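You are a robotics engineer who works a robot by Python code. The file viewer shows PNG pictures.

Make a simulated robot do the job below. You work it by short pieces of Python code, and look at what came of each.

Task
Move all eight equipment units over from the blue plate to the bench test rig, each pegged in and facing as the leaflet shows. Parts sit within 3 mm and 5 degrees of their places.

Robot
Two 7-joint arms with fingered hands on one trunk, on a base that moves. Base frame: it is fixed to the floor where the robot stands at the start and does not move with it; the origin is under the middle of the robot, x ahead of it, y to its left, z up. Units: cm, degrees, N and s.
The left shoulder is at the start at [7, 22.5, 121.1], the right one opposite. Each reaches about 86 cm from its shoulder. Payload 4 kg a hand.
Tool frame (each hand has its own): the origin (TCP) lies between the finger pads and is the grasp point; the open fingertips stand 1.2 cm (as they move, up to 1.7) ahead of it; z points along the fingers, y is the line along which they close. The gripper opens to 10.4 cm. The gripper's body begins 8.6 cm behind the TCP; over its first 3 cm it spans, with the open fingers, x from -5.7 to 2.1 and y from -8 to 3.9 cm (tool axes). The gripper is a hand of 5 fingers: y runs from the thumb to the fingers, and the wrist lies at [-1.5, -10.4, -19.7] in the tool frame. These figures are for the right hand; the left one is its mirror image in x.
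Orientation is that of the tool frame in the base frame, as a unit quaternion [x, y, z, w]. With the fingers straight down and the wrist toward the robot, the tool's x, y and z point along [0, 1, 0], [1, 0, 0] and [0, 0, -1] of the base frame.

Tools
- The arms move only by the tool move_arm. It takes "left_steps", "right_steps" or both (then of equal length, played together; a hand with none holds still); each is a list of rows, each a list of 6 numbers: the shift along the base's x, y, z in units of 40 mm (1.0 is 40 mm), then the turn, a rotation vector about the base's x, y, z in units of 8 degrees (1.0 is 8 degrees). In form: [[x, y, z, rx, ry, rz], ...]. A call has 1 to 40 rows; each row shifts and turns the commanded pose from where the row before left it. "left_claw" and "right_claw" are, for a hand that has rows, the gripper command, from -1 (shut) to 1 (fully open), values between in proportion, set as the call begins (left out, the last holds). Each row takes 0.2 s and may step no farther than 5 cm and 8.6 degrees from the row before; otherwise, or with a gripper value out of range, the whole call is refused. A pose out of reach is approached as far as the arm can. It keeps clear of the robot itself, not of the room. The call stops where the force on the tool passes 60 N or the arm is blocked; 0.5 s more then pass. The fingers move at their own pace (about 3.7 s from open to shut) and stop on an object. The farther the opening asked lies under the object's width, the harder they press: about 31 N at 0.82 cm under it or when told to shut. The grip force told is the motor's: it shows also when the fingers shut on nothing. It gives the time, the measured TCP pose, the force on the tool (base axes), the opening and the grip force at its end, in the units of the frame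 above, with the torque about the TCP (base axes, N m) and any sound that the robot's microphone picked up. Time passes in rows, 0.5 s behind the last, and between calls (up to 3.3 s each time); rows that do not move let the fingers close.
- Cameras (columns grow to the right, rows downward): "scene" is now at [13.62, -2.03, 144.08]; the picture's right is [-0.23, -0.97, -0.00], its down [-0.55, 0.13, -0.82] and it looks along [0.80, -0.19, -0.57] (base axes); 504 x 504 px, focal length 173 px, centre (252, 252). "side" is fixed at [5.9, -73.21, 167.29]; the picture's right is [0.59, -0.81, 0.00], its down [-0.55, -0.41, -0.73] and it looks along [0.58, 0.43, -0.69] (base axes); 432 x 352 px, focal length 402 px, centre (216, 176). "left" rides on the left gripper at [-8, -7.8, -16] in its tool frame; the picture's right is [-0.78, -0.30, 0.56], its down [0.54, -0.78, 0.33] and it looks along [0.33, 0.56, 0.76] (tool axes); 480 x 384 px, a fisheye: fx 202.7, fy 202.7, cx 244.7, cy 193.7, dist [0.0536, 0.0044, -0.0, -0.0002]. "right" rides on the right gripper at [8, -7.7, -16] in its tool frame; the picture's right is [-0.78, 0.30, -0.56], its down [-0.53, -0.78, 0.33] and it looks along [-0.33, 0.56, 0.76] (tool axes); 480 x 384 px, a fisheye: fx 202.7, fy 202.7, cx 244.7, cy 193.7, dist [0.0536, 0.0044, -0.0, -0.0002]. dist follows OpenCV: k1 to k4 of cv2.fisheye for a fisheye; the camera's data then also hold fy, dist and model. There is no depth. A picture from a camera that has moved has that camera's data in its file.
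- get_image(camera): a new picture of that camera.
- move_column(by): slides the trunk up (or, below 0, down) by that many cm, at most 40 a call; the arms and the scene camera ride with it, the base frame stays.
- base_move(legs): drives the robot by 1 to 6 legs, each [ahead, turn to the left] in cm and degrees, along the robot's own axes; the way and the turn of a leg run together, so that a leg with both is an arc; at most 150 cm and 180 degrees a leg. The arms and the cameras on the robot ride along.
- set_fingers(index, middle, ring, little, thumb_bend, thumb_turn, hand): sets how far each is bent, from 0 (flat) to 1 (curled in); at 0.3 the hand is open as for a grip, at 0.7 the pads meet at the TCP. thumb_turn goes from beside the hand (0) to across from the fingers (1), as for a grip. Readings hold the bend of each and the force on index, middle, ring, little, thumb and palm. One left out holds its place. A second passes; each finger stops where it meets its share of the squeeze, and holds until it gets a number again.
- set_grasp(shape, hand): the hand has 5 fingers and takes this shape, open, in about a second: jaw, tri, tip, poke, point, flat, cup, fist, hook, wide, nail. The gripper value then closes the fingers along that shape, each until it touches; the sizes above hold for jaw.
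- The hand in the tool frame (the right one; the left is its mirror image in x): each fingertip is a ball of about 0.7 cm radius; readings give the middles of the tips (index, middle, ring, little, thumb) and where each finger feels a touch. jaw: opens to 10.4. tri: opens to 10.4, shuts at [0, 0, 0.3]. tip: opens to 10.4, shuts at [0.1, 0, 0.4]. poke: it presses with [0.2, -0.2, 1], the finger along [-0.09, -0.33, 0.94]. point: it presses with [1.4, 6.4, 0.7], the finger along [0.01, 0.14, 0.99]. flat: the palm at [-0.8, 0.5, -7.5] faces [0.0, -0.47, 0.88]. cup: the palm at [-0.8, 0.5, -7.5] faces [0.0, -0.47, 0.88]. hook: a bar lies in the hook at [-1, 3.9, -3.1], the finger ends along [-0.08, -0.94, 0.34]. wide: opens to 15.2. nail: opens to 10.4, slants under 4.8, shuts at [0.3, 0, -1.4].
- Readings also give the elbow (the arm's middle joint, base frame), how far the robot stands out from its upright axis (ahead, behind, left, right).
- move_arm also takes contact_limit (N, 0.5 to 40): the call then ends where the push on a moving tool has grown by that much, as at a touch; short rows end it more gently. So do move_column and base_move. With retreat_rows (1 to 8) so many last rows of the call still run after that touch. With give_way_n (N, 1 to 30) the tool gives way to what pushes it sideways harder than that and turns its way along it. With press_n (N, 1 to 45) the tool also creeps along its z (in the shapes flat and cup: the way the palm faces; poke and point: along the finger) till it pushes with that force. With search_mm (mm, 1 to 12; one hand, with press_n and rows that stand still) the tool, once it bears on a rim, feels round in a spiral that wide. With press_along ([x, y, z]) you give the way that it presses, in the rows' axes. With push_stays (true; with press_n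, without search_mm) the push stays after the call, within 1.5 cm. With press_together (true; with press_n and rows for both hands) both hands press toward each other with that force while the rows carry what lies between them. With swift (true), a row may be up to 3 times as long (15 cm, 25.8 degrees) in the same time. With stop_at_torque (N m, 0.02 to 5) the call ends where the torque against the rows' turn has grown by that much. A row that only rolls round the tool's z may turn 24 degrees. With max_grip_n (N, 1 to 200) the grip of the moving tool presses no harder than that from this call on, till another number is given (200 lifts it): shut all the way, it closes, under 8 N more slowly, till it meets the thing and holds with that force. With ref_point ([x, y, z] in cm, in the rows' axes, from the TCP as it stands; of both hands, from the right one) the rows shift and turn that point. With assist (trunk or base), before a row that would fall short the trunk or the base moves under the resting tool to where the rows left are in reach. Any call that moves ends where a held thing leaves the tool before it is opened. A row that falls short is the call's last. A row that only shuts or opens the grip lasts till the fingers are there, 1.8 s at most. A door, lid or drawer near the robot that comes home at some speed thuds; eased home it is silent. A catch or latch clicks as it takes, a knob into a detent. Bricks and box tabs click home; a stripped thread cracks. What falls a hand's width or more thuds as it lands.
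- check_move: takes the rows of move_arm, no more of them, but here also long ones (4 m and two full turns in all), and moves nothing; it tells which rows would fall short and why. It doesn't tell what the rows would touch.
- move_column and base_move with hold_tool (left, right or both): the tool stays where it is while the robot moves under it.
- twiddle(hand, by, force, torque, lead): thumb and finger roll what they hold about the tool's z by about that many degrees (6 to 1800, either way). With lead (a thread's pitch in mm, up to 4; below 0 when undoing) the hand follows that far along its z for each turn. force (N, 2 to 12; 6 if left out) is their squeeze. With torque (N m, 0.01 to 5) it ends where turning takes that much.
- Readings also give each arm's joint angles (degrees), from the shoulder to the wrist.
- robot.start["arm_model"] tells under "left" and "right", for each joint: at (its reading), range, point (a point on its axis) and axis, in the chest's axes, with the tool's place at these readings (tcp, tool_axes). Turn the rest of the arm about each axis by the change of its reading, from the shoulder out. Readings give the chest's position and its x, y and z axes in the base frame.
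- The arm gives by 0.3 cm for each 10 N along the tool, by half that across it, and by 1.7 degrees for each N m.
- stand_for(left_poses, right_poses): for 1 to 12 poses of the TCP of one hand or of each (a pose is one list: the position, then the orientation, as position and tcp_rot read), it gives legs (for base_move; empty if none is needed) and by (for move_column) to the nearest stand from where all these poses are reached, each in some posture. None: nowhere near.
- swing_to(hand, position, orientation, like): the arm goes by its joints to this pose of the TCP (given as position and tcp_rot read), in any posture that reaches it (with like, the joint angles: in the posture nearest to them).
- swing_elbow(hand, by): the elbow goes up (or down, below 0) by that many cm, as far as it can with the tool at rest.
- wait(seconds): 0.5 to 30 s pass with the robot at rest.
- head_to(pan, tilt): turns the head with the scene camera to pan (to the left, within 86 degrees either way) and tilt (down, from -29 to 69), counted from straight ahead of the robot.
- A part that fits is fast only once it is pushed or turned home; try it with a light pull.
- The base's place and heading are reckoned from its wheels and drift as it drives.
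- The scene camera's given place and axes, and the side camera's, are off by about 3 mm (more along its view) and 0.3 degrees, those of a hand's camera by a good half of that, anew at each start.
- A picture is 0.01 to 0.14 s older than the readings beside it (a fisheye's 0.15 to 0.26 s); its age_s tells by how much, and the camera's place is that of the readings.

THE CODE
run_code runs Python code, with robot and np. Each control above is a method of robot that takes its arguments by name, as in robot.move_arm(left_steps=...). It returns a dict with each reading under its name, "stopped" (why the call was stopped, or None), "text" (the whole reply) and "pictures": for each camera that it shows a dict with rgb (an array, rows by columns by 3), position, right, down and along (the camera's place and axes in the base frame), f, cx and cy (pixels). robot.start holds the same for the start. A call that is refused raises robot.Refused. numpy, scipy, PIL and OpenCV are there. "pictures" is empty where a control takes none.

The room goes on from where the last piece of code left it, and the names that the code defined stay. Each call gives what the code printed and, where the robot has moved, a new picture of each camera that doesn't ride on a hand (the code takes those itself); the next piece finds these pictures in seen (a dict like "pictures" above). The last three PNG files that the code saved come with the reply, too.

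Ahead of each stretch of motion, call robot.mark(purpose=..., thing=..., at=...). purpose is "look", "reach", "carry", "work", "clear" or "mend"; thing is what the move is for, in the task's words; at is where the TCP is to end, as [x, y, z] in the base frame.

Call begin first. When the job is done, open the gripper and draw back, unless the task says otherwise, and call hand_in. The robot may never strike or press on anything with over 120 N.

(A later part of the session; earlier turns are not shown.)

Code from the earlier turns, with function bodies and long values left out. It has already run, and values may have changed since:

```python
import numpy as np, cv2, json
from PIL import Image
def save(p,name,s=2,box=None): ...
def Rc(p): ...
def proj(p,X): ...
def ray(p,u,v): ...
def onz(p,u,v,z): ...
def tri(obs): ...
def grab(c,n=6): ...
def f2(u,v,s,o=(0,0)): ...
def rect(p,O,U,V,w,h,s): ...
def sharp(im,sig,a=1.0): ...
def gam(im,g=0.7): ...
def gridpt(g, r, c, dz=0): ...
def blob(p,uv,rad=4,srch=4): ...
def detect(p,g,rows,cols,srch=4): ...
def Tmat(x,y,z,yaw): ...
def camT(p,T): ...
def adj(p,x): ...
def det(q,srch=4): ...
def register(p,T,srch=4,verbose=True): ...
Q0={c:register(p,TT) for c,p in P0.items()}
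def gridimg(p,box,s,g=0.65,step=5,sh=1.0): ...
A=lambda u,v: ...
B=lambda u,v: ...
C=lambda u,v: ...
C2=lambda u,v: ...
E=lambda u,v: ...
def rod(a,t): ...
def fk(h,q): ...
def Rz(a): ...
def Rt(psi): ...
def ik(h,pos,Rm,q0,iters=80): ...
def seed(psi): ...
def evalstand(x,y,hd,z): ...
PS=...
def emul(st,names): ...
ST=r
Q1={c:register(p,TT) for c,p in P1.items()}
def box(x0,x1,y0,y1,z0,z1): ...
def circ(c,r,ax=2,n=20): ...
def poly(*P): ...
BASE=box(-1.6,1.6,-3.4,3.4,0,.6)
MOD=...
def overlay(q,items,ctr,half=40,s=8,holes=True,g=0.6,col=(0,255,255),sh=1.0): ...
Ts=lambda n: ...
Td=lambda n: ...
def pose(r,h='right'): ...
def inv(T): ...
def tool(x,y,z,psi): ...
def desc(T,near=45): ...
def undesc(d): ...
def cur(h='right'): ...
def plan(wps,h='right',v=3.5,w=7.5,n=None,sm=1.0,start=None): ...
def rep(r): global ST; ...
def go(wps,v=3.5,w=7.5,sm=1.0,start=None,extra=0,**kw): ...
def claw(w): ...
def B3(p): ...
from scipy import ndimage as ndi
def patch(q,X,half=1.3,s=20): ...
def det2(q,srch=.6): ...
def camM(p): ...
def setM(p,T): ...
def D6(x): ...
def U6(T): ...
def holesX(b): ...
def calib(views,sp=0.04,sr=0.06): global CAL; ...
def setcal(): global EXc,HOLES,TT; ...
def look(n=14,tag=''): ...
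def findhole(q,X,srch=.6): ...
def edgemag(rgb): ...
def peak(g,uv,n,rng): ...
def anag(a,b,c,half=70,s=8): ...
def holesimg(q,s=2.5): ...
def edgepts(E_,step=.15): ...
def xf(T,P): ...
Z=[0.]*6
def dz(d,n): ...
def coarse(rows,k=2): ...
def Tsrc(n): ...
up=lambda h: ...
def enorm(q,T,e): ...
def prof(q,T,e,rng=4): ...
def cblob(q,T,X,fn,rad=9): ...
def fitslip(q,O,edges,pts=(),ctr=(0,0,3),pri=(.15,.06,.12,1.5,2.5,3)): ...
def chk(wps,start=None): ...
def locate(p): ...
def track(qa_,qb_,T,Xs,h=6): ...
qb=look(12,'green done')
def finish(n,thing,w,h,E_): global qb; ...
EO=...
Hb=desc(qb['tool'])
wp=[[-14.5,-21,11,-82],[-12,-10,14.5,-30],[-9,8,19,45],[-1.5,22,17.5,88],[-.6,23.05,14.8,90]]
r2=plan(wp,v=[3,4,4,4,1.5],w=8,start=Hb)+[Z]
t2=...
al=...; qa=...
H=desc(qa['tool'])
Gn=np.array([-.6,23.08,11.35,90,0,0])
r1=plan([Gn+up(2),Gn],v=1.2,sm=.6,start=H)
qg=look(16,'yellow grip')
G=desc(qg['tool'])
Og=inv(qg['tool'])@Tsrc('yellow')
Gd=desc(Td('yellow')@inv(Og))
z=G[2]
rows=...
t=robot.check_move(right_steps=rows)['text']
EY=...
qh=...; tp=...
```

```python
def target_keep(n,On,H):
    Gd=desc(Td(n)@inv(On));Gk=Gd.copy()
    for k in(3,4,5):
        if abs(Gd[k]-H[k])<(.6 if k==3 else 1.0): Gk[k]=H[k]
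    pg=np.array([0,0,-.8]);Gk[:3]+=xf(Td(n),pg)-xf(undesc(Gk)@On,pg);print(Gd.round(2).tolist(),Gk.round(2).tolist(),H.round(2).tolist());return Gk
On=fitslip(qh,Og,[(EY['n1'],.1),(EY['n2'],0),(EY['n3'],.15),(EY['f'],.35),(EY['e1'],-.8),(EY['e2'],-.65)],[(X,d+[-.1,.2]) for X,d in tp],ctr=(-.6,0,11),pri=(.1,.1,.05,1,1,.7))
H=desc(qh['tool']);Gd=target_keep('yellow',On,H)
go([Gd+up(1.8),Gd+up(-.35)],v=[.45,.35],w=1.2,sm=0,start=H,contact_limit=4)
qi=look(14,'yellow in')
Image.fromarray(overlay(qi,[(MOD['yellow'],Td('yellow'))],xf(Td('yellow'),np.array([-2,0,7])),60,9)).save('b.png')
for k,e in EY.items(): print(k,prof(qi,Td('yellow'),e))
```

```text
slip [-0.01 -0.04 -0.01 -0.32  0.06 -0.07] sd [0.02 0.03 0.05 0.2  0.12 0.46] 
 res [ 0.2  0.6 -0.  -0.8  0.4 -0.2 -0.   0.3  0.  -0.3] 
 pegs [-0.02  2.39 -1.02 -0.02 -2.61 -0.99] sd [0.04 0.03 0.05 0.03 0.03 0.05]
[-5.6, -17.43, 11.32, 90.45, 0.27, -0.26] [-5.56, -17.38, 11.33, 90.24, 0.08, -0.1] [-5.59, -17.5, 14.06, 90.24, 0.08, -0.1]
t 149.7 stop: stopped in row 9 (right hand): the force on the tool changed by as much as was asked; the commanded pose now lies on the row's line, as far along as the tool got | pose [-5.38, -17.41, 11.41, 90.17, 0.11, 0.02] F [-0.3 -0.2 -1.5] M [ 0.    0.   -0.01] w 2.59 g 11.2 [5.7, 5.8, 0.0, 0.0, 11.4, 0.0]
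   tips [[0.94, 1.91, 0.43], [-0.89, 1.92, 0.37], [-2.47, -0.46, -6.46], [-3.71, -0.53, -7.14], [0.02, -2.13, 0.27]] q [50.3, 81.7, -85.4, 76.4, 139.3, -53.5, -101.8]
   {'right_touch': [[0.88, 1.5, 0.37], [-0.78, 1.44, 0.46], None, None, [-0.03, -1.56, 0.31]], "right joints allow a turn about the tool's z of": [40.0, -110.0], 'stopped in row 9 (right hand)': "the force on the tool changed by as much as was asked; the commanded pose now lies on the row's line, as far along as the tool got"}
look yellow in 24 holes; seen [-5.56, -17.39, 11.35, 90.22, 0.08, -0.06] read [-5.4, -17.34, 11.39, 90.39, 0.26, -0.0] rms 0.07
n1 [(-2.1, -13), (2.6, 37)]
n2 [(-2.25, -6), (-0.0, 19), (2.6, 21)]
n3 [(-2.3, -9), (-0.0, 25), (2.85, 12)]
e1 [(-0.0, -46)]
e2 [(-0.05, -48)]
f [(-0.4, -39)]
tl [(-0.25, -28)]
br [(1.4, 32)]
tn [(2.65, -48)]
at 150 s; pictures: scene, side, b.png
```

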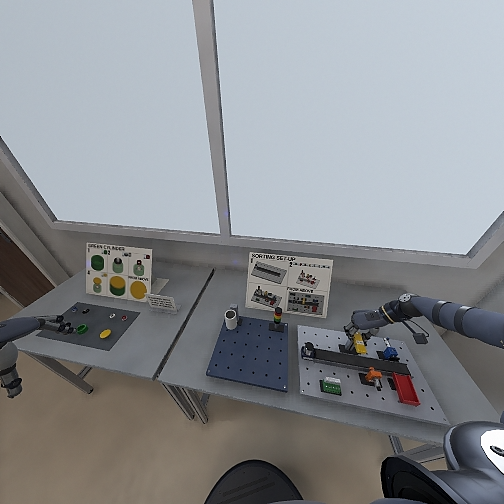

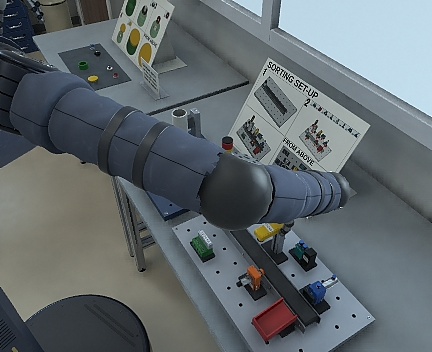

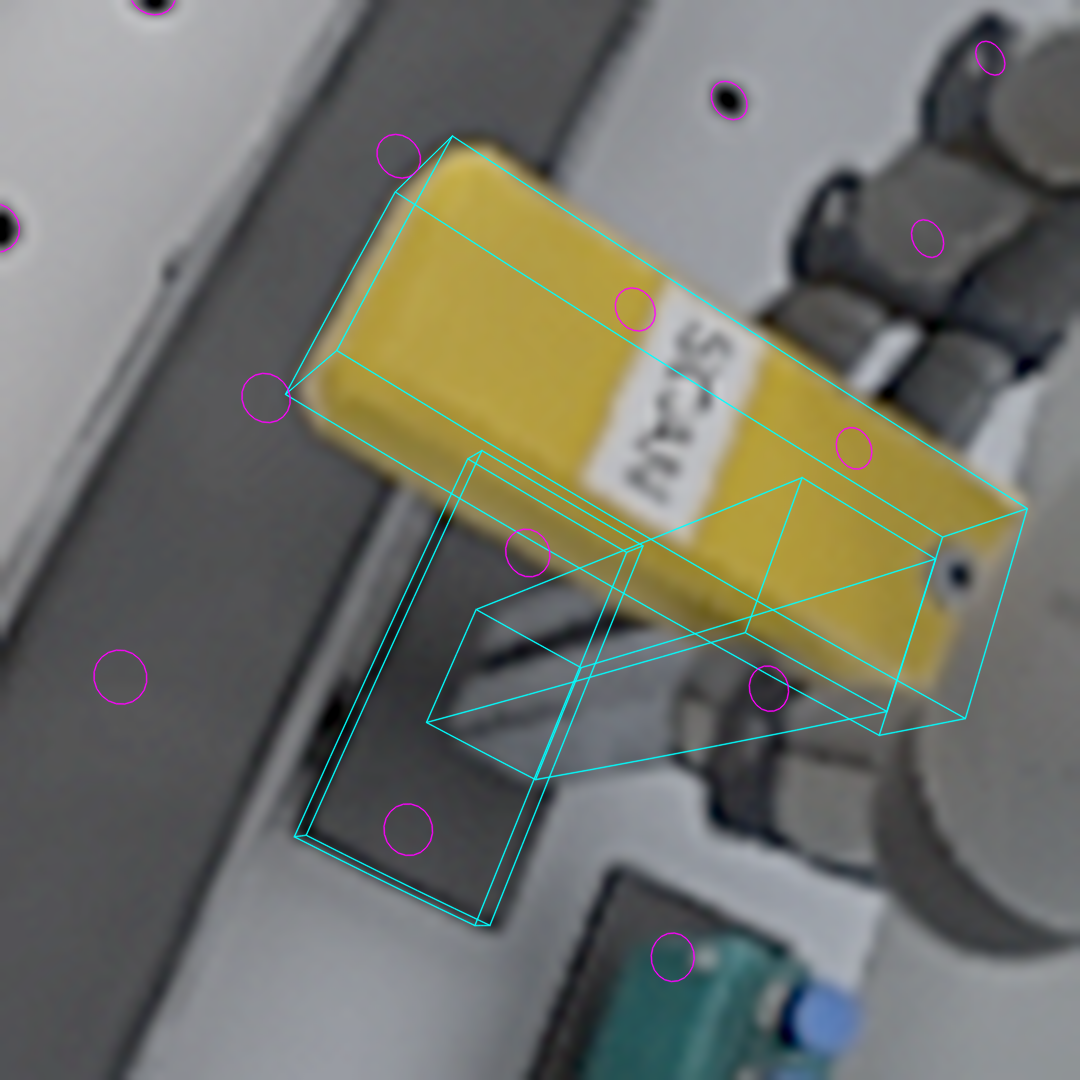

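```python
MOD['tube']=BASE+box(-.6,1.5,-1.3,1.3,.8,11.6)+circ([-5,0,12.5],2.35)+circ([-5,0,4.7],2.35)
al=[(MOD['tube'],Tsrc('tube'))]
Image.fromarray(np.hstack([overlay(qq,al,[-2.5,33,9],h_,240//h_,0) for qq,h_ in((Q1['left'],40),(qa,60),(Q0['right'],30))])).save('c.png')
finish('yellow','yellow scanner unit',4.6,4,EY)
Hb=desc(qb['tool'])
wp=[[-5.5,-14,17,85],[-5,12,18.5,38],[-2.9,32,17.5,2],[-2.9,33,15.2,0]]
r2=plan(wp,v=[3,4,4,1.5],w=8,start=Hb)+[Z]
t=robot.check_move(right_steps=r2)['text'];print(len(r2),t[:200])
t2=chk(wp+[[-2.9,33,10.3,0],[-2.9,33,15,0],[-9.5,20,19,0],[-10,10,21,0],[-7,0,21,0],[-7.9,-7.5,17,0],[-7.9,-7.5,9.5,0]],Hb);print(t2)
if t.startswith('every') and t2.startswith('every') and ST['stopped'] is None and cur()[2]>14:
    robot.mark(purpose='reach',thing='white magazine tube unit',at=B3([-2.9,33,10.8]))
    rep(robot.move_arm(right_steps=r2,right_claw=1))
    qa=look(14,'tube above')
    Image.fromarray(np.hstack([overlay(qa,a_,[-2.5,33,8],60,6) for a_ in([],al)])).save('b.png')
```

```text
t 150.5 stop: None | pose [-5.46, -17.48, 11.29, 90.17, 0.25, -0.07] F [-0.1 -0.   4.6] M [ 0.04 -0.04  0.03] w 2.6 g 12.0 [5.6, 5.9, 0.0, 0.0, 12.2, 0.0]
   tips [[0.94, 1.91, 0.43], [-0.89, 1.92, 0.37], [-2.47, -0.46, -6.46], [-3.71, -0.53, -7.14], [0.02, -2.13, 0.27]] q [50.0, 81.6, -85.3, 76.2, 139.6, -53.4, -102.1]
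   {'right_touch': [[0.9, 1.37, 0.39], [-0.89, 1.42, 0.42], None, None, [-0.03, -1.56, 0.25]], "right joints allow a turn about the tool's z of": [40.0, -110.0]}
t 154.1 stop: None | pose [-5.45, -17.47, 15.17, 90.17, 0.11, 0.02] F [ 0.2 -0.4 -0.3] M [ 0.01  0.   -0.01] w 4.53 g 0.0 [0.0, 0.1, 0.0, 0.0, 0.0, 0.1]
   tips [[0.84, 2.94, 0.46], [-0.84, 2.98, 0.37], [-2.49, -0.66, -5.49], [-3.6, -0.87, -6.24], [0.06, -3.14, 0.24]] q [52.6, 85.3, -82.9, 80.8, 136.2, -56.1, -96.9]
   {"right joints allow a turn about the tool's z of": [40.0, -110.0]}
look yellow done 26 holes; seen [-5.62, -17.36, 14.9, 90.23, 0.05, -0.13] read [-5.47, -17.39, 14.99, 90.32, 0.15, -0.09] rms 0.08
n1 [(-1.9, -12), (0.3, 15), (2.7, 23)]
n2 [(0.15, 26), (2.7, 11)]
n3 [(0.15, 32)]
e1 [(-0.2, -49)]
e2 [(-0.2, -50)]
f [(-0.45, -40)]
tl [(-0.15, -39)]
br [(0.6, 35)]
tn [(2.55, -55)]
20 every row is in reach
right fingertips at the last pose, as now bent (base frame): [[88.2, -4.6, 99.0], [87.6, -6.2, 99.0], [83.5, -6.3, 104.8], [82.9, -7.3, 105.5], [82.3, -3.1, 99.0]]
every row is in reach
t 158.3 stop: None | pose [-2.82, 32.99, 15.36, 0.17, -0.16, -0.03] F [0.5 0.4 0. ] M [-0.01 -0.03  0.05] w 9.77 g 0.0 [0.0, 0.0, 0.0, 0.0, 0.0, 0.1]
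   tips [[0.88, 5.77, 0.29], [-0.76, 5.94, 0.34], [-2.49, -0.66, -5.49], [-3.6, -0.87, -6.24], [0.06, -5.9, 0.3]] q [60.5, 12.4, -78.2, 76.4, 24.0, -84.8, 86.8]
   {"right joints allow a turn about the tool's z of": [60.0, -130.0]}
look tube above 29 holes; seen [-2.86, 33.03, 15.25, 0.24, -0.23, -0.07] read [-2.81, 33.07, 15.35, 0.22, -0.11, -0.01] rms 0.07
at 159 s; pictures: scene, side, c.png, a.png, b.png
```

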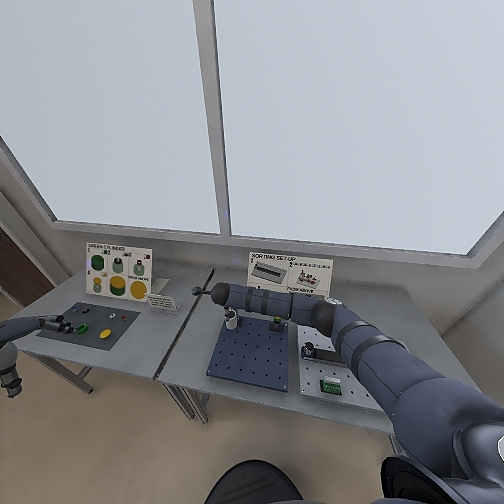

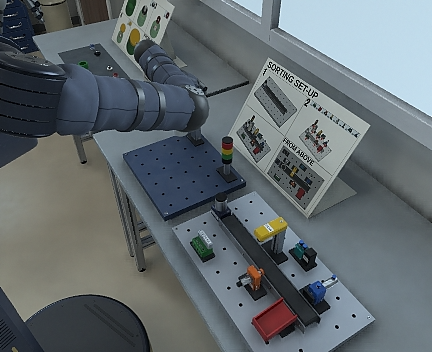

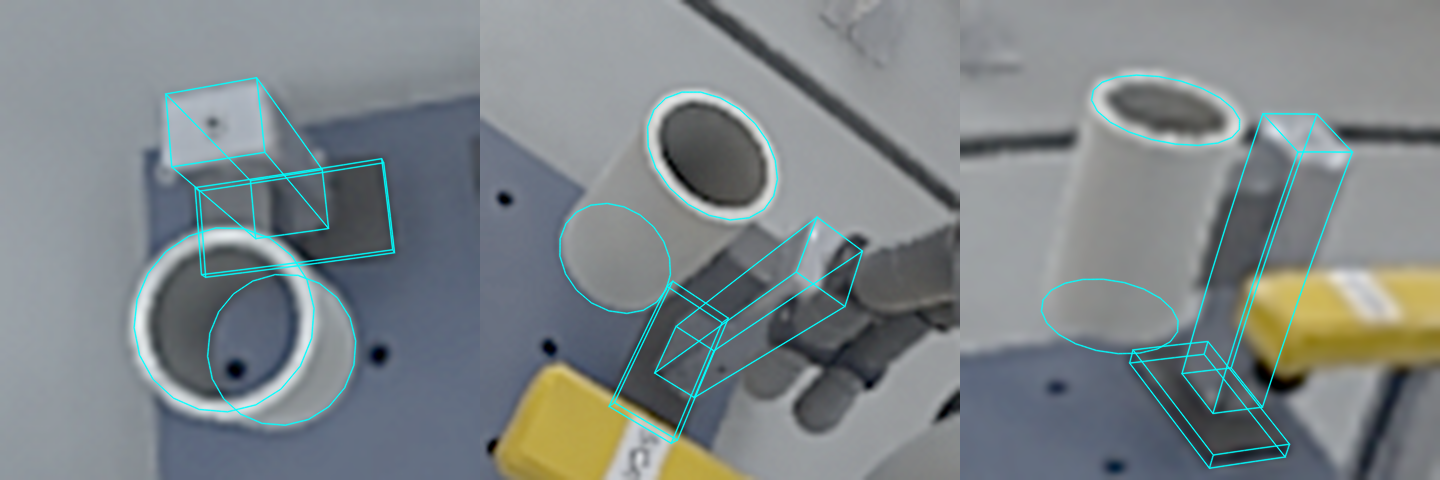

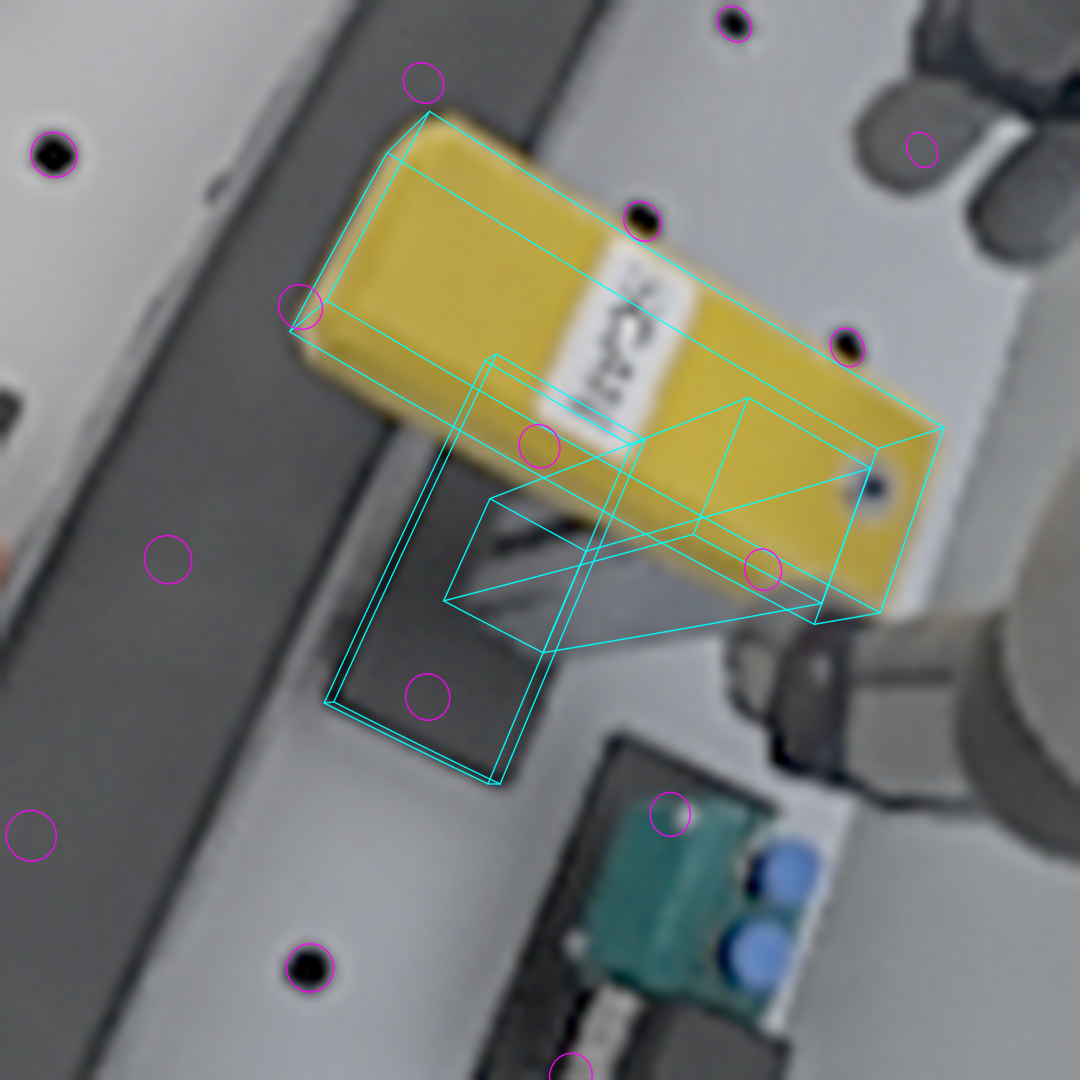

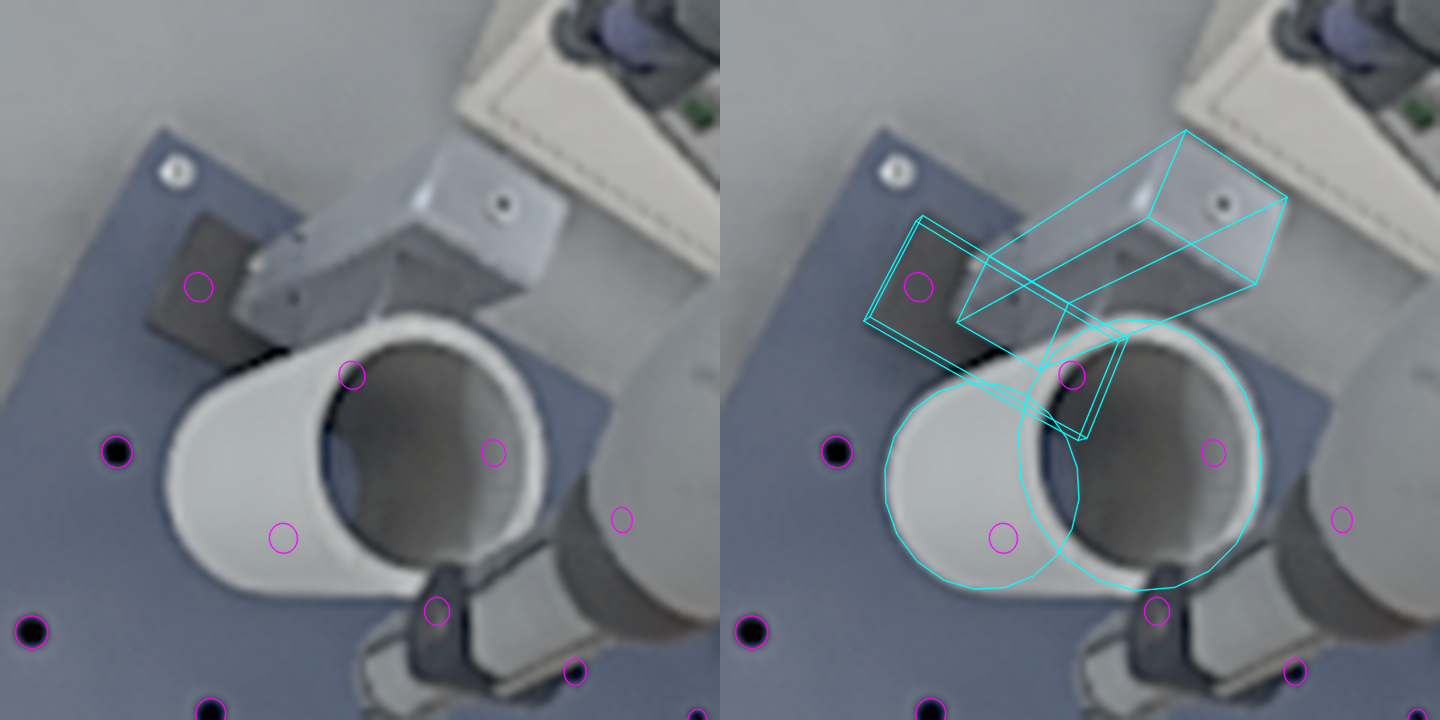

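```python
qt=setM(qa,EXc)
im=rect(qt,[0,-9,-9],[0,1,0],[0,0,1],18,11,70).copy()
im=gam(im,.6)
for y in range(-9,10): cv2.line(im,((y+9)*70,0),((y+9)*70,770),(0,255,255) if y else (255,0,0),1)
for z_ in range(-9,3): cv2.line(im,(0,(z_+9)*70),(1260,(z_+9)*70),(0,255,255) if z_ else (255,0,0),1)
Image.fromarray(im).save('a.png')
```

```text
at 159 s; pictures: a.png
```

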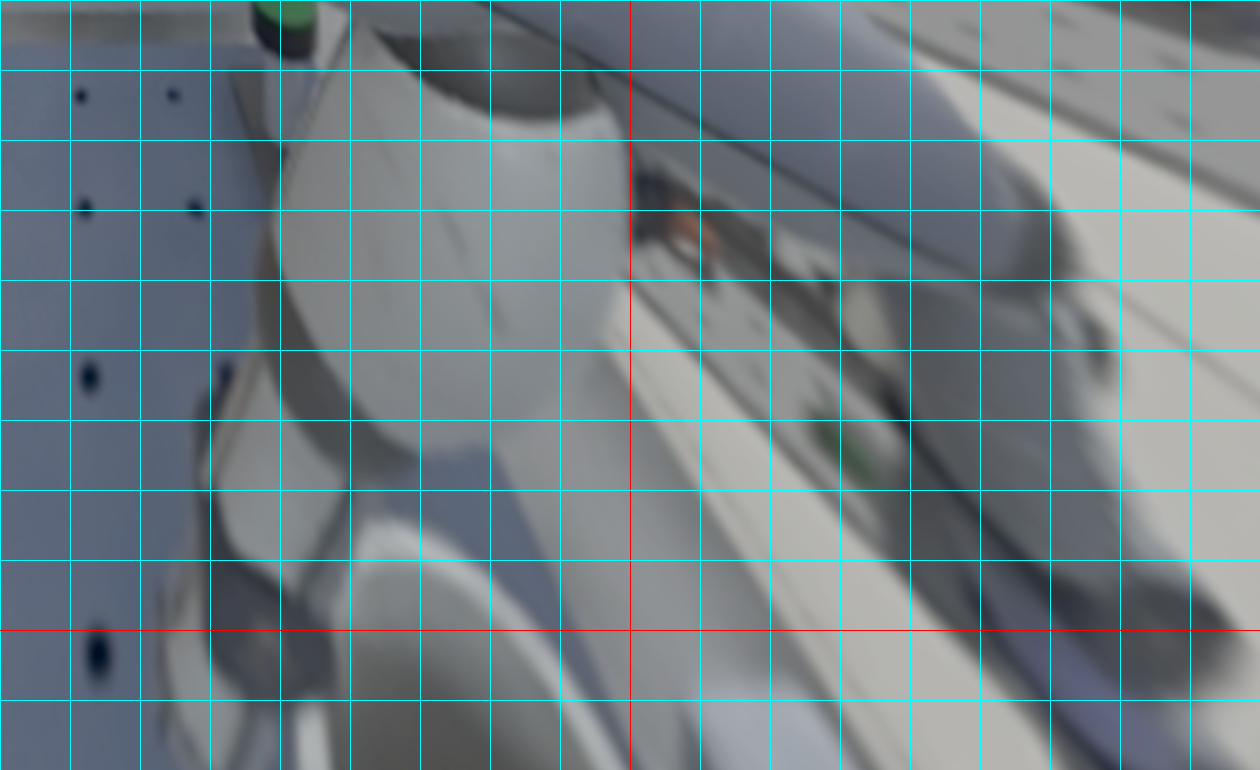

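```python
H=desc(qa['tool']);Gn=np.array([-.72,33.0,10.8,0,0,0])
robot.mark(purpose='reach',thing='white magazine tube unit',at=B3(Gn))
r1=plan([Gn+up(3.75),Gn],v=[.3,.5],sm=0,start=H);print(len(r1))
rep(robot.move_arm(right_steps=r1,right_claw=claw(6.0),contact_limit=3))
if ST['stopped'] is None:
    rep(robot.move_arm(right_steps=[Z],right_claw=-1,max_grip_n=12))
qg=look(16,'tube grip')
Image.fromarray(np.hstack([overlay(qg,a_,[-2.5,33,8],60,6) for a_ in([],al[:1])])).save('b.png')
```

```text
16
t 162.4 stop: None | pose [-0.64, 32.91, 10.94, -0.25, 0.38, 0.16] F [1.  0.1 0.8] M [-0.01 -0.03  0.  ] w 5.95 g 0.0 [0.0, 0.0, 0.0, 0.0, 0.0, 0.1]
   tips [[0.94, 3.7, 0.38], [-0.77, 3.66, 0.39], [-2.49, -0.66, -5.49], [-3.71, -0.82, -6.27], [-0.03, -3.72, 0.32]] q [58.4, 10.4, -79.5, 66.5, 22.5, -76.2, 86.3]
   {"right joints allow a turn about the tool's z of": [50.0, -110.0]}
t 164.1 stop: None | pose [-0.63, 32.91, 10.95, -0.25, 0.38, 0.16] F [-0.6  0.8  0.6] M [ 0.02 -0.   -0.05] w 3.94 g 11.6 [6.0, 5.3, 0.0, 0.0, 11.4, 0.0]
   tips [[0.97, 2.56, 0.41], [-0.9, 2.64, 0.42], [-2.51, -0.69, -6.11], [-3.58, -0.67, -6.69], [-0.04, -2.86, 0.33]] q [58.4, 10.4, -79.5, 66.5, 22.5, -76.2, 86.3]
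   {'left_mean force': [-0.03, -0.04, 0.04], 'right_mean force': [0.23, 0.17, 0.18], 'right_touch': [[0.93, 2.12, 0.44], [-0.91, 2.14, 0.36], None, None, [-0.04, -2.38, 0.32]], "right joints allow a turn about the tool's z of": [50.0, -110.0]}
look tube grip 22 holes; seen [-0.71, 32.97, 10.8, -0.14, 0.28, 0.03] read [-0.8, 33.07, 10.81, -0.2, 0.41, 0.12] rms 0.05
at 164 s; pictures: scene, side, b.png
```

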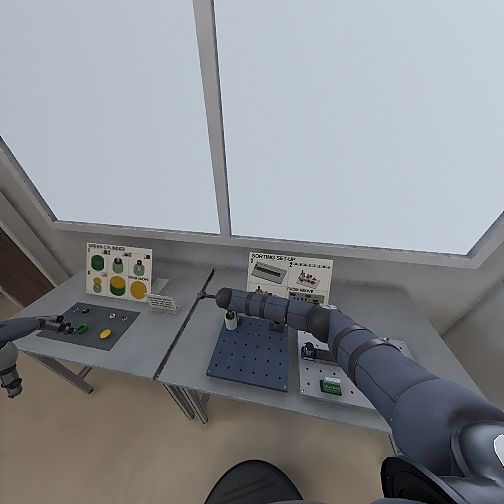

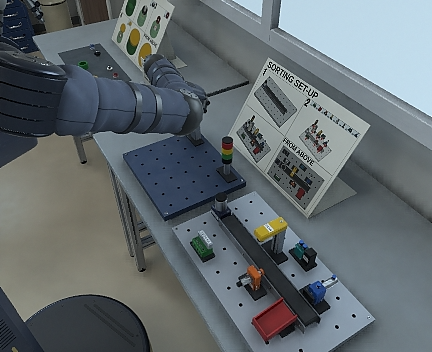

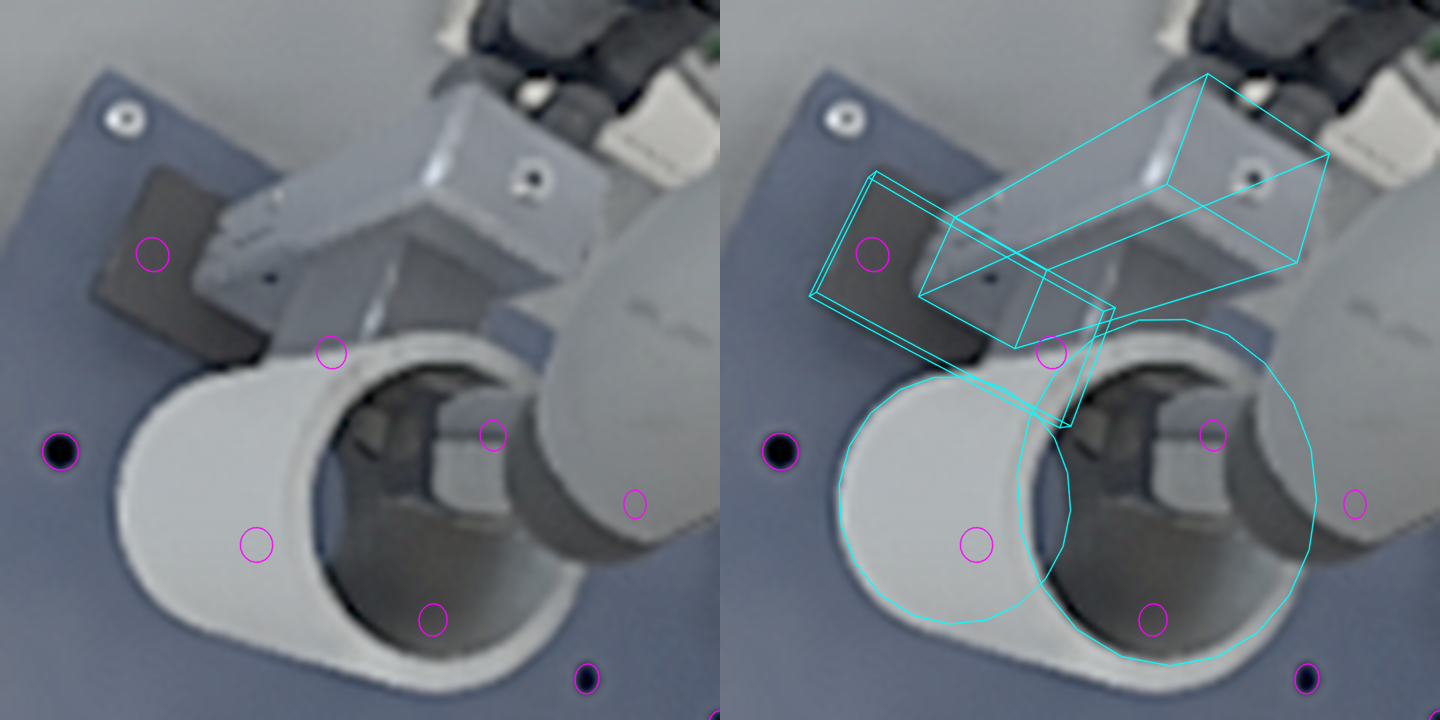

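```python
G=desc(qg['tool']);PS['tube']=(0,0,10.8);Og=inv(qg['tool'])@Tsrc('tube');Gd=desc(Td('tube')@inv(Og));print(Gd.round(2))
robot.mark(purpose='carry',thing='white magazine tube unit',at=B3(Gd))
z=G[2]
rows=plan([G+up(1.8),G+up(3.8),[-8.5,22,z+6.5,0],[-8.5,10,z+10,0],[-5,0,z+10,0],Gd+[.5,0,9,0,0,0],Gd+[.3,0,5,0,0,0],Gd+up(2.6)],v=[.7,1.5,2.6,3,3,2.6,2,1.3],sm=.9,start=G)+[Z]
t=robot.check_move(right_steps=rows)['text'];print(len(rows),t[:200])
EU={'n1':([-1.7,1.8,0],[-1.7,3.0,0]),'n2':([-1.7,.6,0],[-1.7,1.7,0]),'l1':([-1.3,3.42,0],[-.1,3.42,0]),'l2':([.1,3.42,0],[1.3,3.42,0]),'f':([1.7,1.9,.8],[1.7,3.0,.8])}
if t.startswith('every'):
    rep(robot.move_arm(right_steps=rows))
    qh=look(20,'tube hover')
    for k,e in EU.items(): print(k,prof(qa,Tsrc('tube'),e),*[prof(qq,qq['tool']@Og,e,5) for qq in(qg,qh)])
    tp=track(qg,qh,qg['tool']@Og,[[.4,0,11.6]],4)
    Image.fromarray(anag(qg,qh,proj(qg,[-2.5,33,8]),60,9)).save('a.png')
    Image.fromarray(overlay(qh,[(MOD['tube'],qh['tool']@Og)],(qh['tool']@Og@[-2.5,0,8,1])[:3],60,9)).save('b.png')
```

```text
[-5.72 -7.54 10.81 -0.19  0.28  0.03]
29 every row is in reach
right fingertips at the last pose, as now bent (base frame): [[69.3, -40.7, 97.1], [68.6, -42.4, 97.1], [64.9, -42.6, 103.6], [64.5, -43.6, 104.2], [63.9, -39.4, 97.2]]
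t 170.1 stop: None | pose [-5.59, -7.7, 13.49, -0.25, -0.03, -0.25] F [-1.1  0.3 -4. ] M [-0.02  0.    0.02] w 3.91 g 11.9 [5.9, 5.7, 0.0, 0.0, 12.0, 0.0]
   tips [[0.97, 2.56, 0.41], [-0.9, 2.64, 0.42], [-2.48, -0.52, -6.55], [-3.69, -0.55, -7.17], [-0.04, -2.86, 0.33]] q [40.8, 80.8, -76.5, 118.3, 22.3, -54.6, 88.5]
   {'right_touch': [[0.99, 2.17, 0.37], [-0.93, 2.13, 0.45], None, None, [-0.05, -2.38, 0.35]], "right joints allow a turn about the tool's z of": [110.0, -30.0]}
look tube hover 23 holes; seen [-5.7, -7.71, 13.39, -0.2, -0.02, -0.05] read [-5.69, -7.62, 13.41, -0.15, 0.06, -0.17] rms 0.09
n1 [(-1.35, -7), (0.6, 11)] [(-1.75, -8), (0.45, 10)] [(-1.4, -12), (0.7, 25)]
n2 [(0.75, 15), (3.2, 13)] [(-1.55, -3), (0.5, 9)] [(0.4, 15)]
l1 [(-1.5, 6), (0.95, 4)] [(-2.25, 4), (0.9, 7)] [(0.9, 50)]
l2 [(0.45, 11)] [(0.15, 11)] [(0.8, 65)]
f [(0.05, -14)] [(-0.5, -11)] [(0.2, -72)]
  pt [0.4, 0, 11.6] [0.25 0.25] 0.65
at 170 s; pictures: scene, side, a.png, b.png
```

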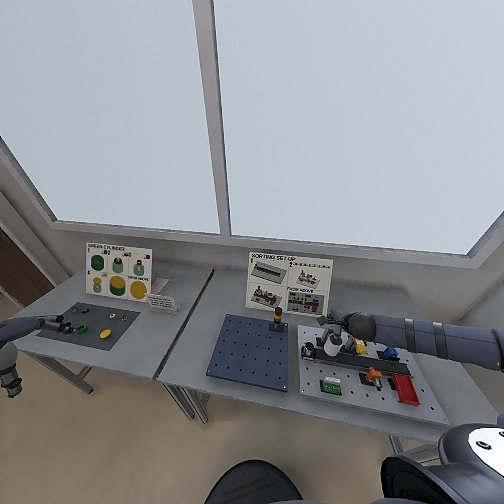

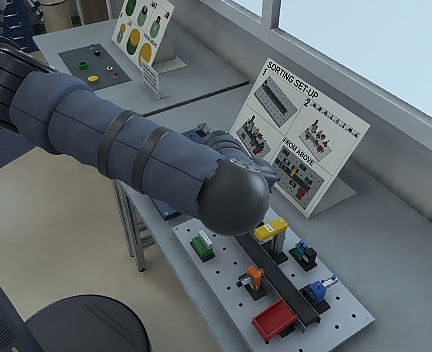

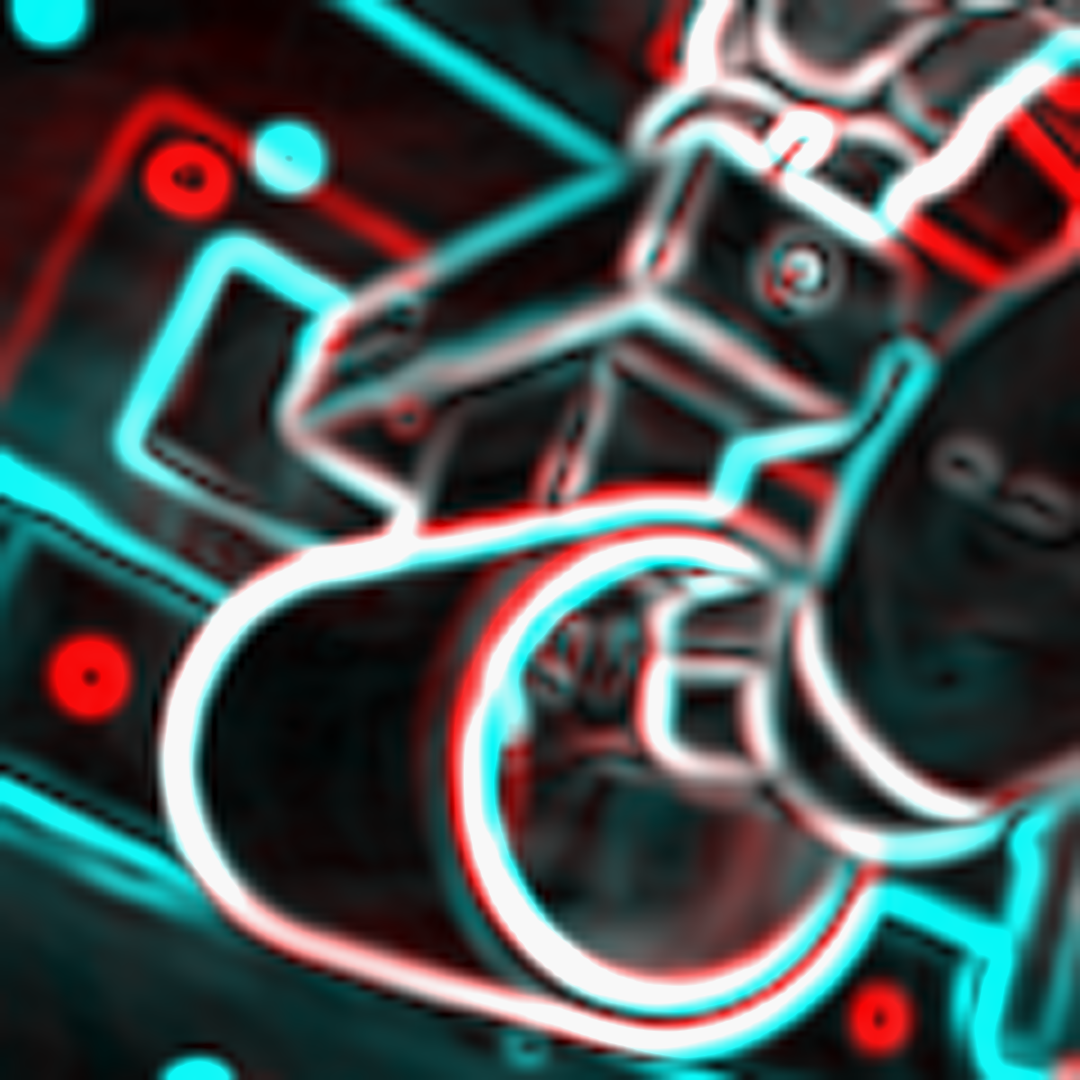

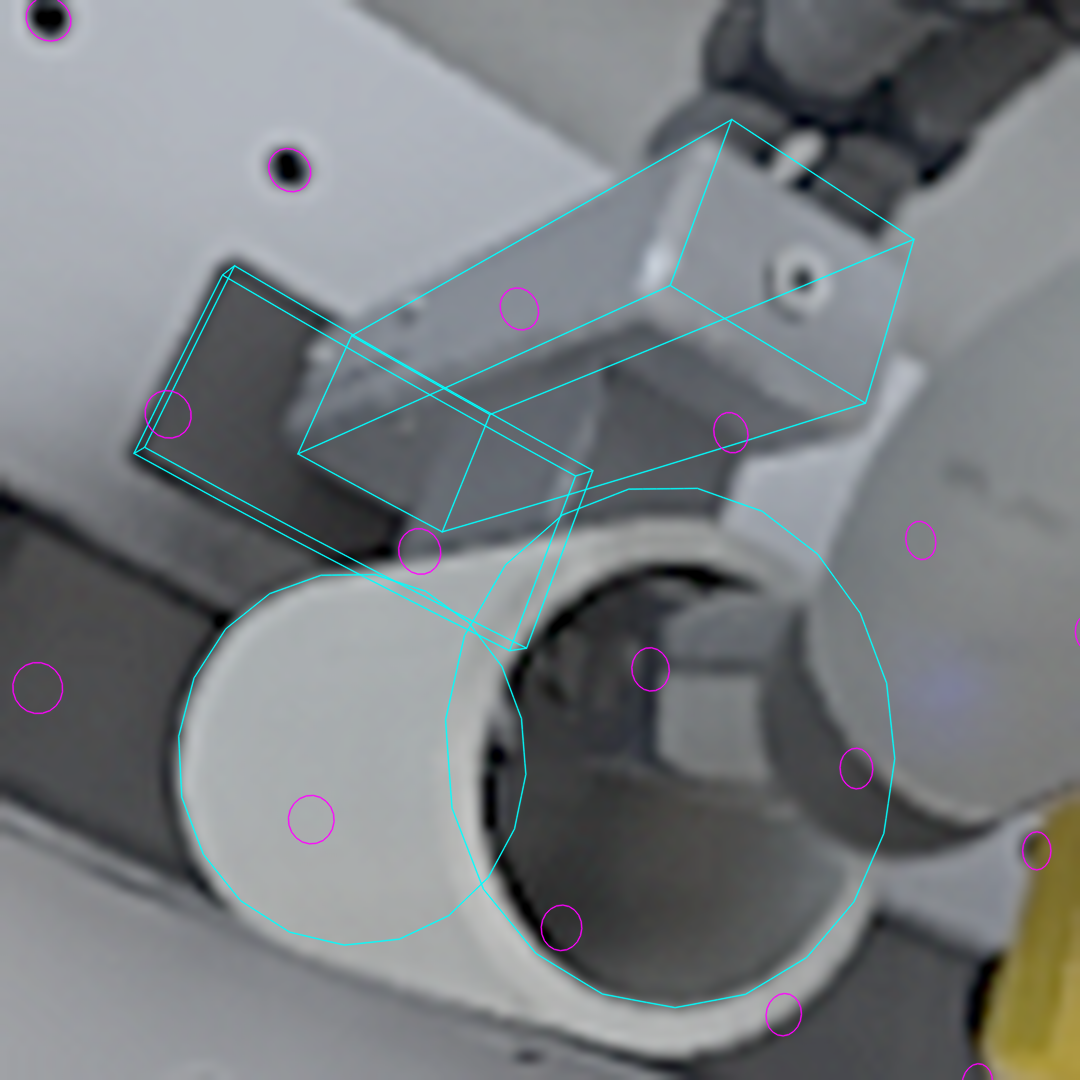

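```python
def darkpt(q,c,r=6):
    g=q['rgb'].astype(np.float32).mean(2);g=cv2.GaussianBlur(g,(0,0),1)-cv2.GaussianBlur(g,(0,0),2.2)
    yy,xx=np.mgrid[-r:r+.01:.1,-r:r+.01:.1];v=ndi.map_coordinates(g,[yy+c[1],xx+c[0]],order=3);k=v.argmin();return c+[xx.flat[k],yy.flat[k]]
Xs=np.array([.45,0,11.5]);ua=darkpt(qa,proj(qa,xf(Tsrc('tube'),Xs)));ul=darkpt(Q1['left'],proj(Q1['left'],xf(Ts('tube'),Xs)),3)
Xw=tri([(qa,*ua),(Q1['left'],*ul),B(160,425),C2(768,120)]);print(Xw)
Xs=xf(inv(Tsrc('tube')),onz(qa,*ua,Xw[0][2]));c=proj(qh,xf(qh['tool']@Og,Xs));dpt=darkpt(qh,c)-c;print(Xs,dpt)
On=fitslip(qh,Og,[(EU['n1'],.4),(EU['n2'],.15),(EU['f'],.45),(EU['l1'],.6),(EU['l2'],.5)],[(Xs,dpt)],ctr=(-.7,0,10.5),pri=(.15,.1,.05,1,1,.7))
H=desc(qh['tool']);Gd=target_keep('tube',On,H)
```

```text
(array([ 0.6 , 32.99, 11.68]), [[-4.6, 4.8], [0.1, -1.2], [-0.2, -0.9], [1.3, -0.8]])
[ 1.50008645 -0.36321914 11.69315518] [1.8 3. ]
slip [-0.18 -0.24  0.01  1.82 -0.55 -0.12] sd [0.04 0.04 0.05 0.23 0.28 0.64] 
 res [-0.2  1.2 -0.9 -0.2 -0.  -0.3 -0.3] 
 pegs [-0.06  2.63 -0.9  -0.07 -2.37 -1.06] sd [0.03 0.03 0.05 0.06 0.03 0.05]
[-5.54, -7.3, 10.8, -0.08, -1.54, 0.58] [-5.67, -7.29, 10.79, -0.2, -1.54, -0.05] [-5.7, -7.71, 13.39, -0.2, -0.02, -0.05]
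at 170 s; pictures: none, as the robot has not moved
```

```python
def uncrop(q,ctr,half,s,u,v):
    c=proj(q,ctr);return np.array([int(c[0]-half)+u/s-.5,int(c[1]-half)+v/s-.5])
ua=darkpt(qa,uncrop(qa,[-2.5,33,8],60,6,503,203),1.5);uh=darkpt(qh,uncrop(qh,(qh['tool']@Og@[-2.5,0,8,1])[:3],60,9,802,279),1.5)
ul=darkpt(Q1['left'],uncrop(Q1['left'],[-2.5,33,9],40,6,213,123),1)
Xw=tri([(qa,*ua),(Q1['left'],*ul),B(160,425),C2(768,120)]);print(Xw)
Xs=xf(inv(Tsrc('tube')),onz(qa,*ua,Xw[0][2]));c=proj(qh,xf(qh['tool']@Og,Xs));dpt=uh-c;print(Xs,dpt)
On=fitslip(qh,Og,[(EU['n1'],.4),(EU['n2'],.15),(EU['f'],.45),(EU['l1'],.6),(EU['l2'],.5)],[(Xs,dpt)],ctr=(-.7,0,10.5),pri=(.15,.1,.05,1,1,.7))
H=desc(qh['tool']);Gd=target_keep('tube',On,H)
```

```text
(array([ 0.46, 33.04, 11.49]), [[-1.0, 0.7], [0.1, -0.1], [0.0, 0.1], [0.6, -0.3]])
[ 0.60049158 -0.06078918 11.50315518] [0.03568518 2.79537173]
slip [-0.25 -0.07 -0.01  0.85 -1.06  0.03] sd [0.04 0.03 0.05 0.2  0.24 0.64] 
 res [-0.1  1.  -0.7 -0.2  0.  -0.1 -0.3] 
 pegs [-0.04  2.6  -0.95 -0.04 -2.4  -1.03] sd [0.03 0.03 0.05 0.06 0.03 0.05]
[-5.47, -7.46, 10.82, -0.22, -0.57, 1.1] [-5.47, -7.58, 10.82, -0.2, -0.02, 1.1] [-5.7, -7.71, 13.39, -0.2, -0.02, -0.05]
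at 170 s; pictures: none, as the robot has not moved
```

```python
def target_keep(n,On,H,th=1.5):
    Gd=desc(Td(n)@inv(On));Gk=Gd.copy()
    for k in(3,4,5):
        if abs(Gd[k]-H[k])<(.6 if k==3 else th): Gk[k]=H[k]
    pg=np.array([0,0,-.8]);Gk[:3]+=xf(Td(n),pg)-xf(undesc(Gk)@On,pg);print(Gd.round(2).tolist(),Gk.round(2).tolist(),H.round(2).tolist());return Gk
Gd=target_keep('tube',On,H)
go([Gd+up(1.8),Gd+up(-.4)],v=[.45,.35],w=1.2,sm=0,start=H,contact_limit=5)
qi=look(14,'tube in')
Image.fromarray(overlay(qi,[(MOD['tube'],Td('tube'))],xf(Td('tube'),np.array([-2.5,0,8])),60,9)).save('b.png')
for k,e in EU.items(): print(k,prof(qi,Td('tube'),e))
```

```text
[-5.47, -7.46, 10.82, -0.22, -0.57, 1.1] [-5.7, -7.58, 10.81, -0.2, -0.02, -0.05] [-5.7, -7.71, 13.39, -0.2, -0.02, -0.05]
t 171.8 stop: stopped in row 6 (right hand): the force on the tool changed by as much as was asked; the commanded pose now lies on the row's line, as far along as the tool got | pose [-5.47, -7.5, 12.32, -0.25, 0.38, 0.16] F [ 0.4  0.4 -2.1] M [-0.01  0.02  0.  ] w 3.94 g 11.9 [5.9, 5.8, 0.0, 0.1, 12.1, 0.0]
   tips [[0.88, 2.52, 0.41], [-0.9, 2.64, 0.42], [-2.48, -0.52, -6.55], [-3.69, -0.55, -7.17], [-0.04, -2.86, 0.33]] q [39.7, 79.5, -76.7, 116.7, 21.0, -53.6, 89.6]
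   {'right_touch': [[0.83, 2.04, 0.4], [-0.93, 2.08, 0.36], None, None, [-0.01, -2.39, 0.24]], "right joints allow a turn about the tool's z of": [110.0, -30.0], 'stopped in row 6 (right hand)': "the force on the tool changed by as much as was asked; the commanded pose now lies on the row's line, as far along as the tool got"}
look tube in 23 holes; seen [-5.62, -7.41, 12.21, -0.16, 0.51, 0.06] read [-5.77, -7.42, 12.33, -0.26, 0.42, 0.04] rms 0.09
n1 [(-3.55, -10), (-1.7, 18), (2.65, 8)]
n2 [(-3.55, -6), (-1.7, 12), (2.5, 15)]
l1 [(0.55, 41)]
l2 [(0.45, 57)]
f [(-3.25, -65)]
at 172 s; pictures: scene, side, b.png
```

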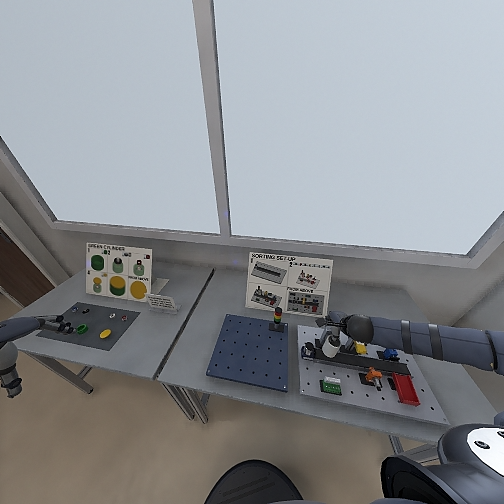

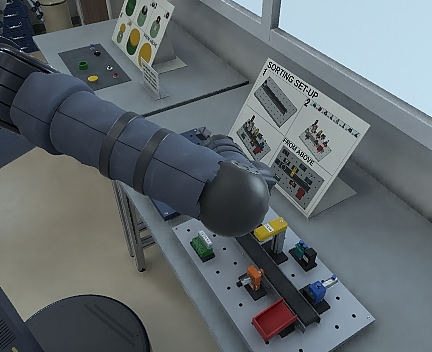

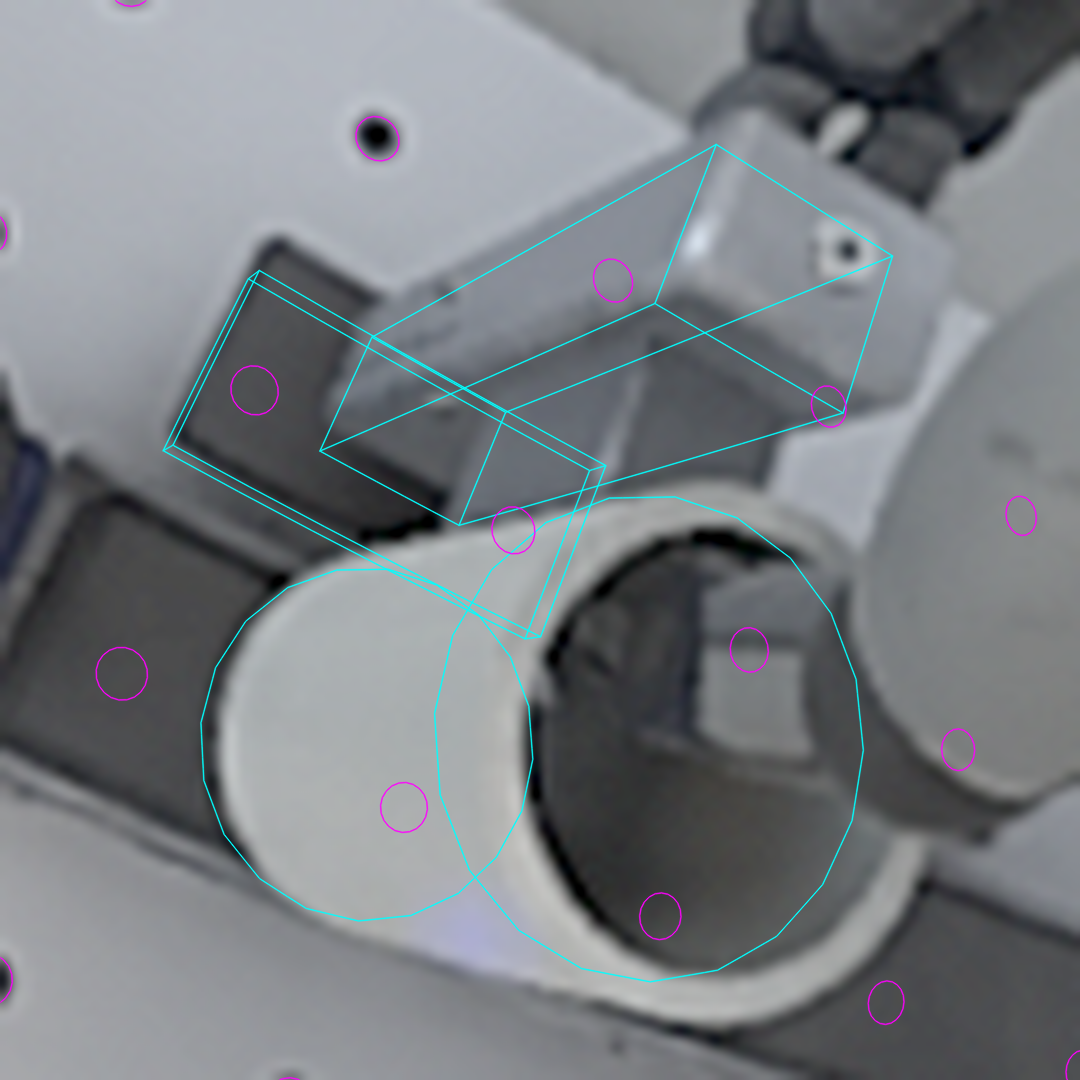

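```python
qi=look(20,'tube rim')
pr={k:prof(qi,qi['tool']@Og,e,2.2) for k,e in EU.items()};print(pr)
best=lambda k,sg:max([a for a in pr[k] if a[1]*sg>0],key=lambda a:abs(a[1]))[0]
c=proj(qi,xf(qi['tool']@Og,Xs));dpt=darkpt(qi,uh,2)-c;print(dpt)
On=fitslip(qi,Og,[(EU['n1'],best('n1',1)-.3),(EU['n2'],best('n2',1)-.25),(EU['f'],best('f',-1)+.25),(EU['l1'],best('l1',1)-.3),(EU['l2'],best('l2',1)-.3)],[(Xs,dpt)],ctr=(-.7,0,10.5),pri=(.15,.1,.05,1,1,.7))
print('pegs now',xf(qi['tool']@On,np.array([[0,2.5,-1.4],[0,-2.5,-1.4]])).round(2).tolist())
H=desc(qi['tool']);Gd=target_keep('tube',On,H)
```

```text
look tube rim 23 holes; seen [-5.62, -7.41, 12.21, -0.16, 0.51, 0.06] read [-5.77, -7.42, 12.33, -0.26, 0.42, 0.04] rms 0.08
{'n1': [(-0.6, -12), (1.45, 16)], 'n2': [(-0.7, -6), (1.35, 11)], 'l1': [(0.95, 43)], 'l2': [(0.75, 63)], 'f': [(0.75, -68)]}
[0.13568518 2.49537173]
slip [-0.23 -0.07  0.    0.87 -0.3  -0.15] sd [0.04 0.03 0.05 0.2  0.22 0.63] 
 res [-0.2  0.2 -0.  -0.4  0.2 -0.1 -0.2] 
 pegs [-0.16  2.6  -0.96 -0.17 -2.4  -1.03] sd [0.03 0.03 0.05 0.06 0.03 0.05]
pegs now [[-5.06, -4.71, 0.05], [-5.07, -9.71, -0.05]]
[-5.5, -7.46, 10.81, -0.05, -0.59, 0.33] [-5.55, -7.68, 10.81, -0.16, 0.51, 0.06] [-5.62, -7.41, 12.21, -0.16, 0.51, 0.06]
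at 172 s; pictures: none, as the robot has not moved
```

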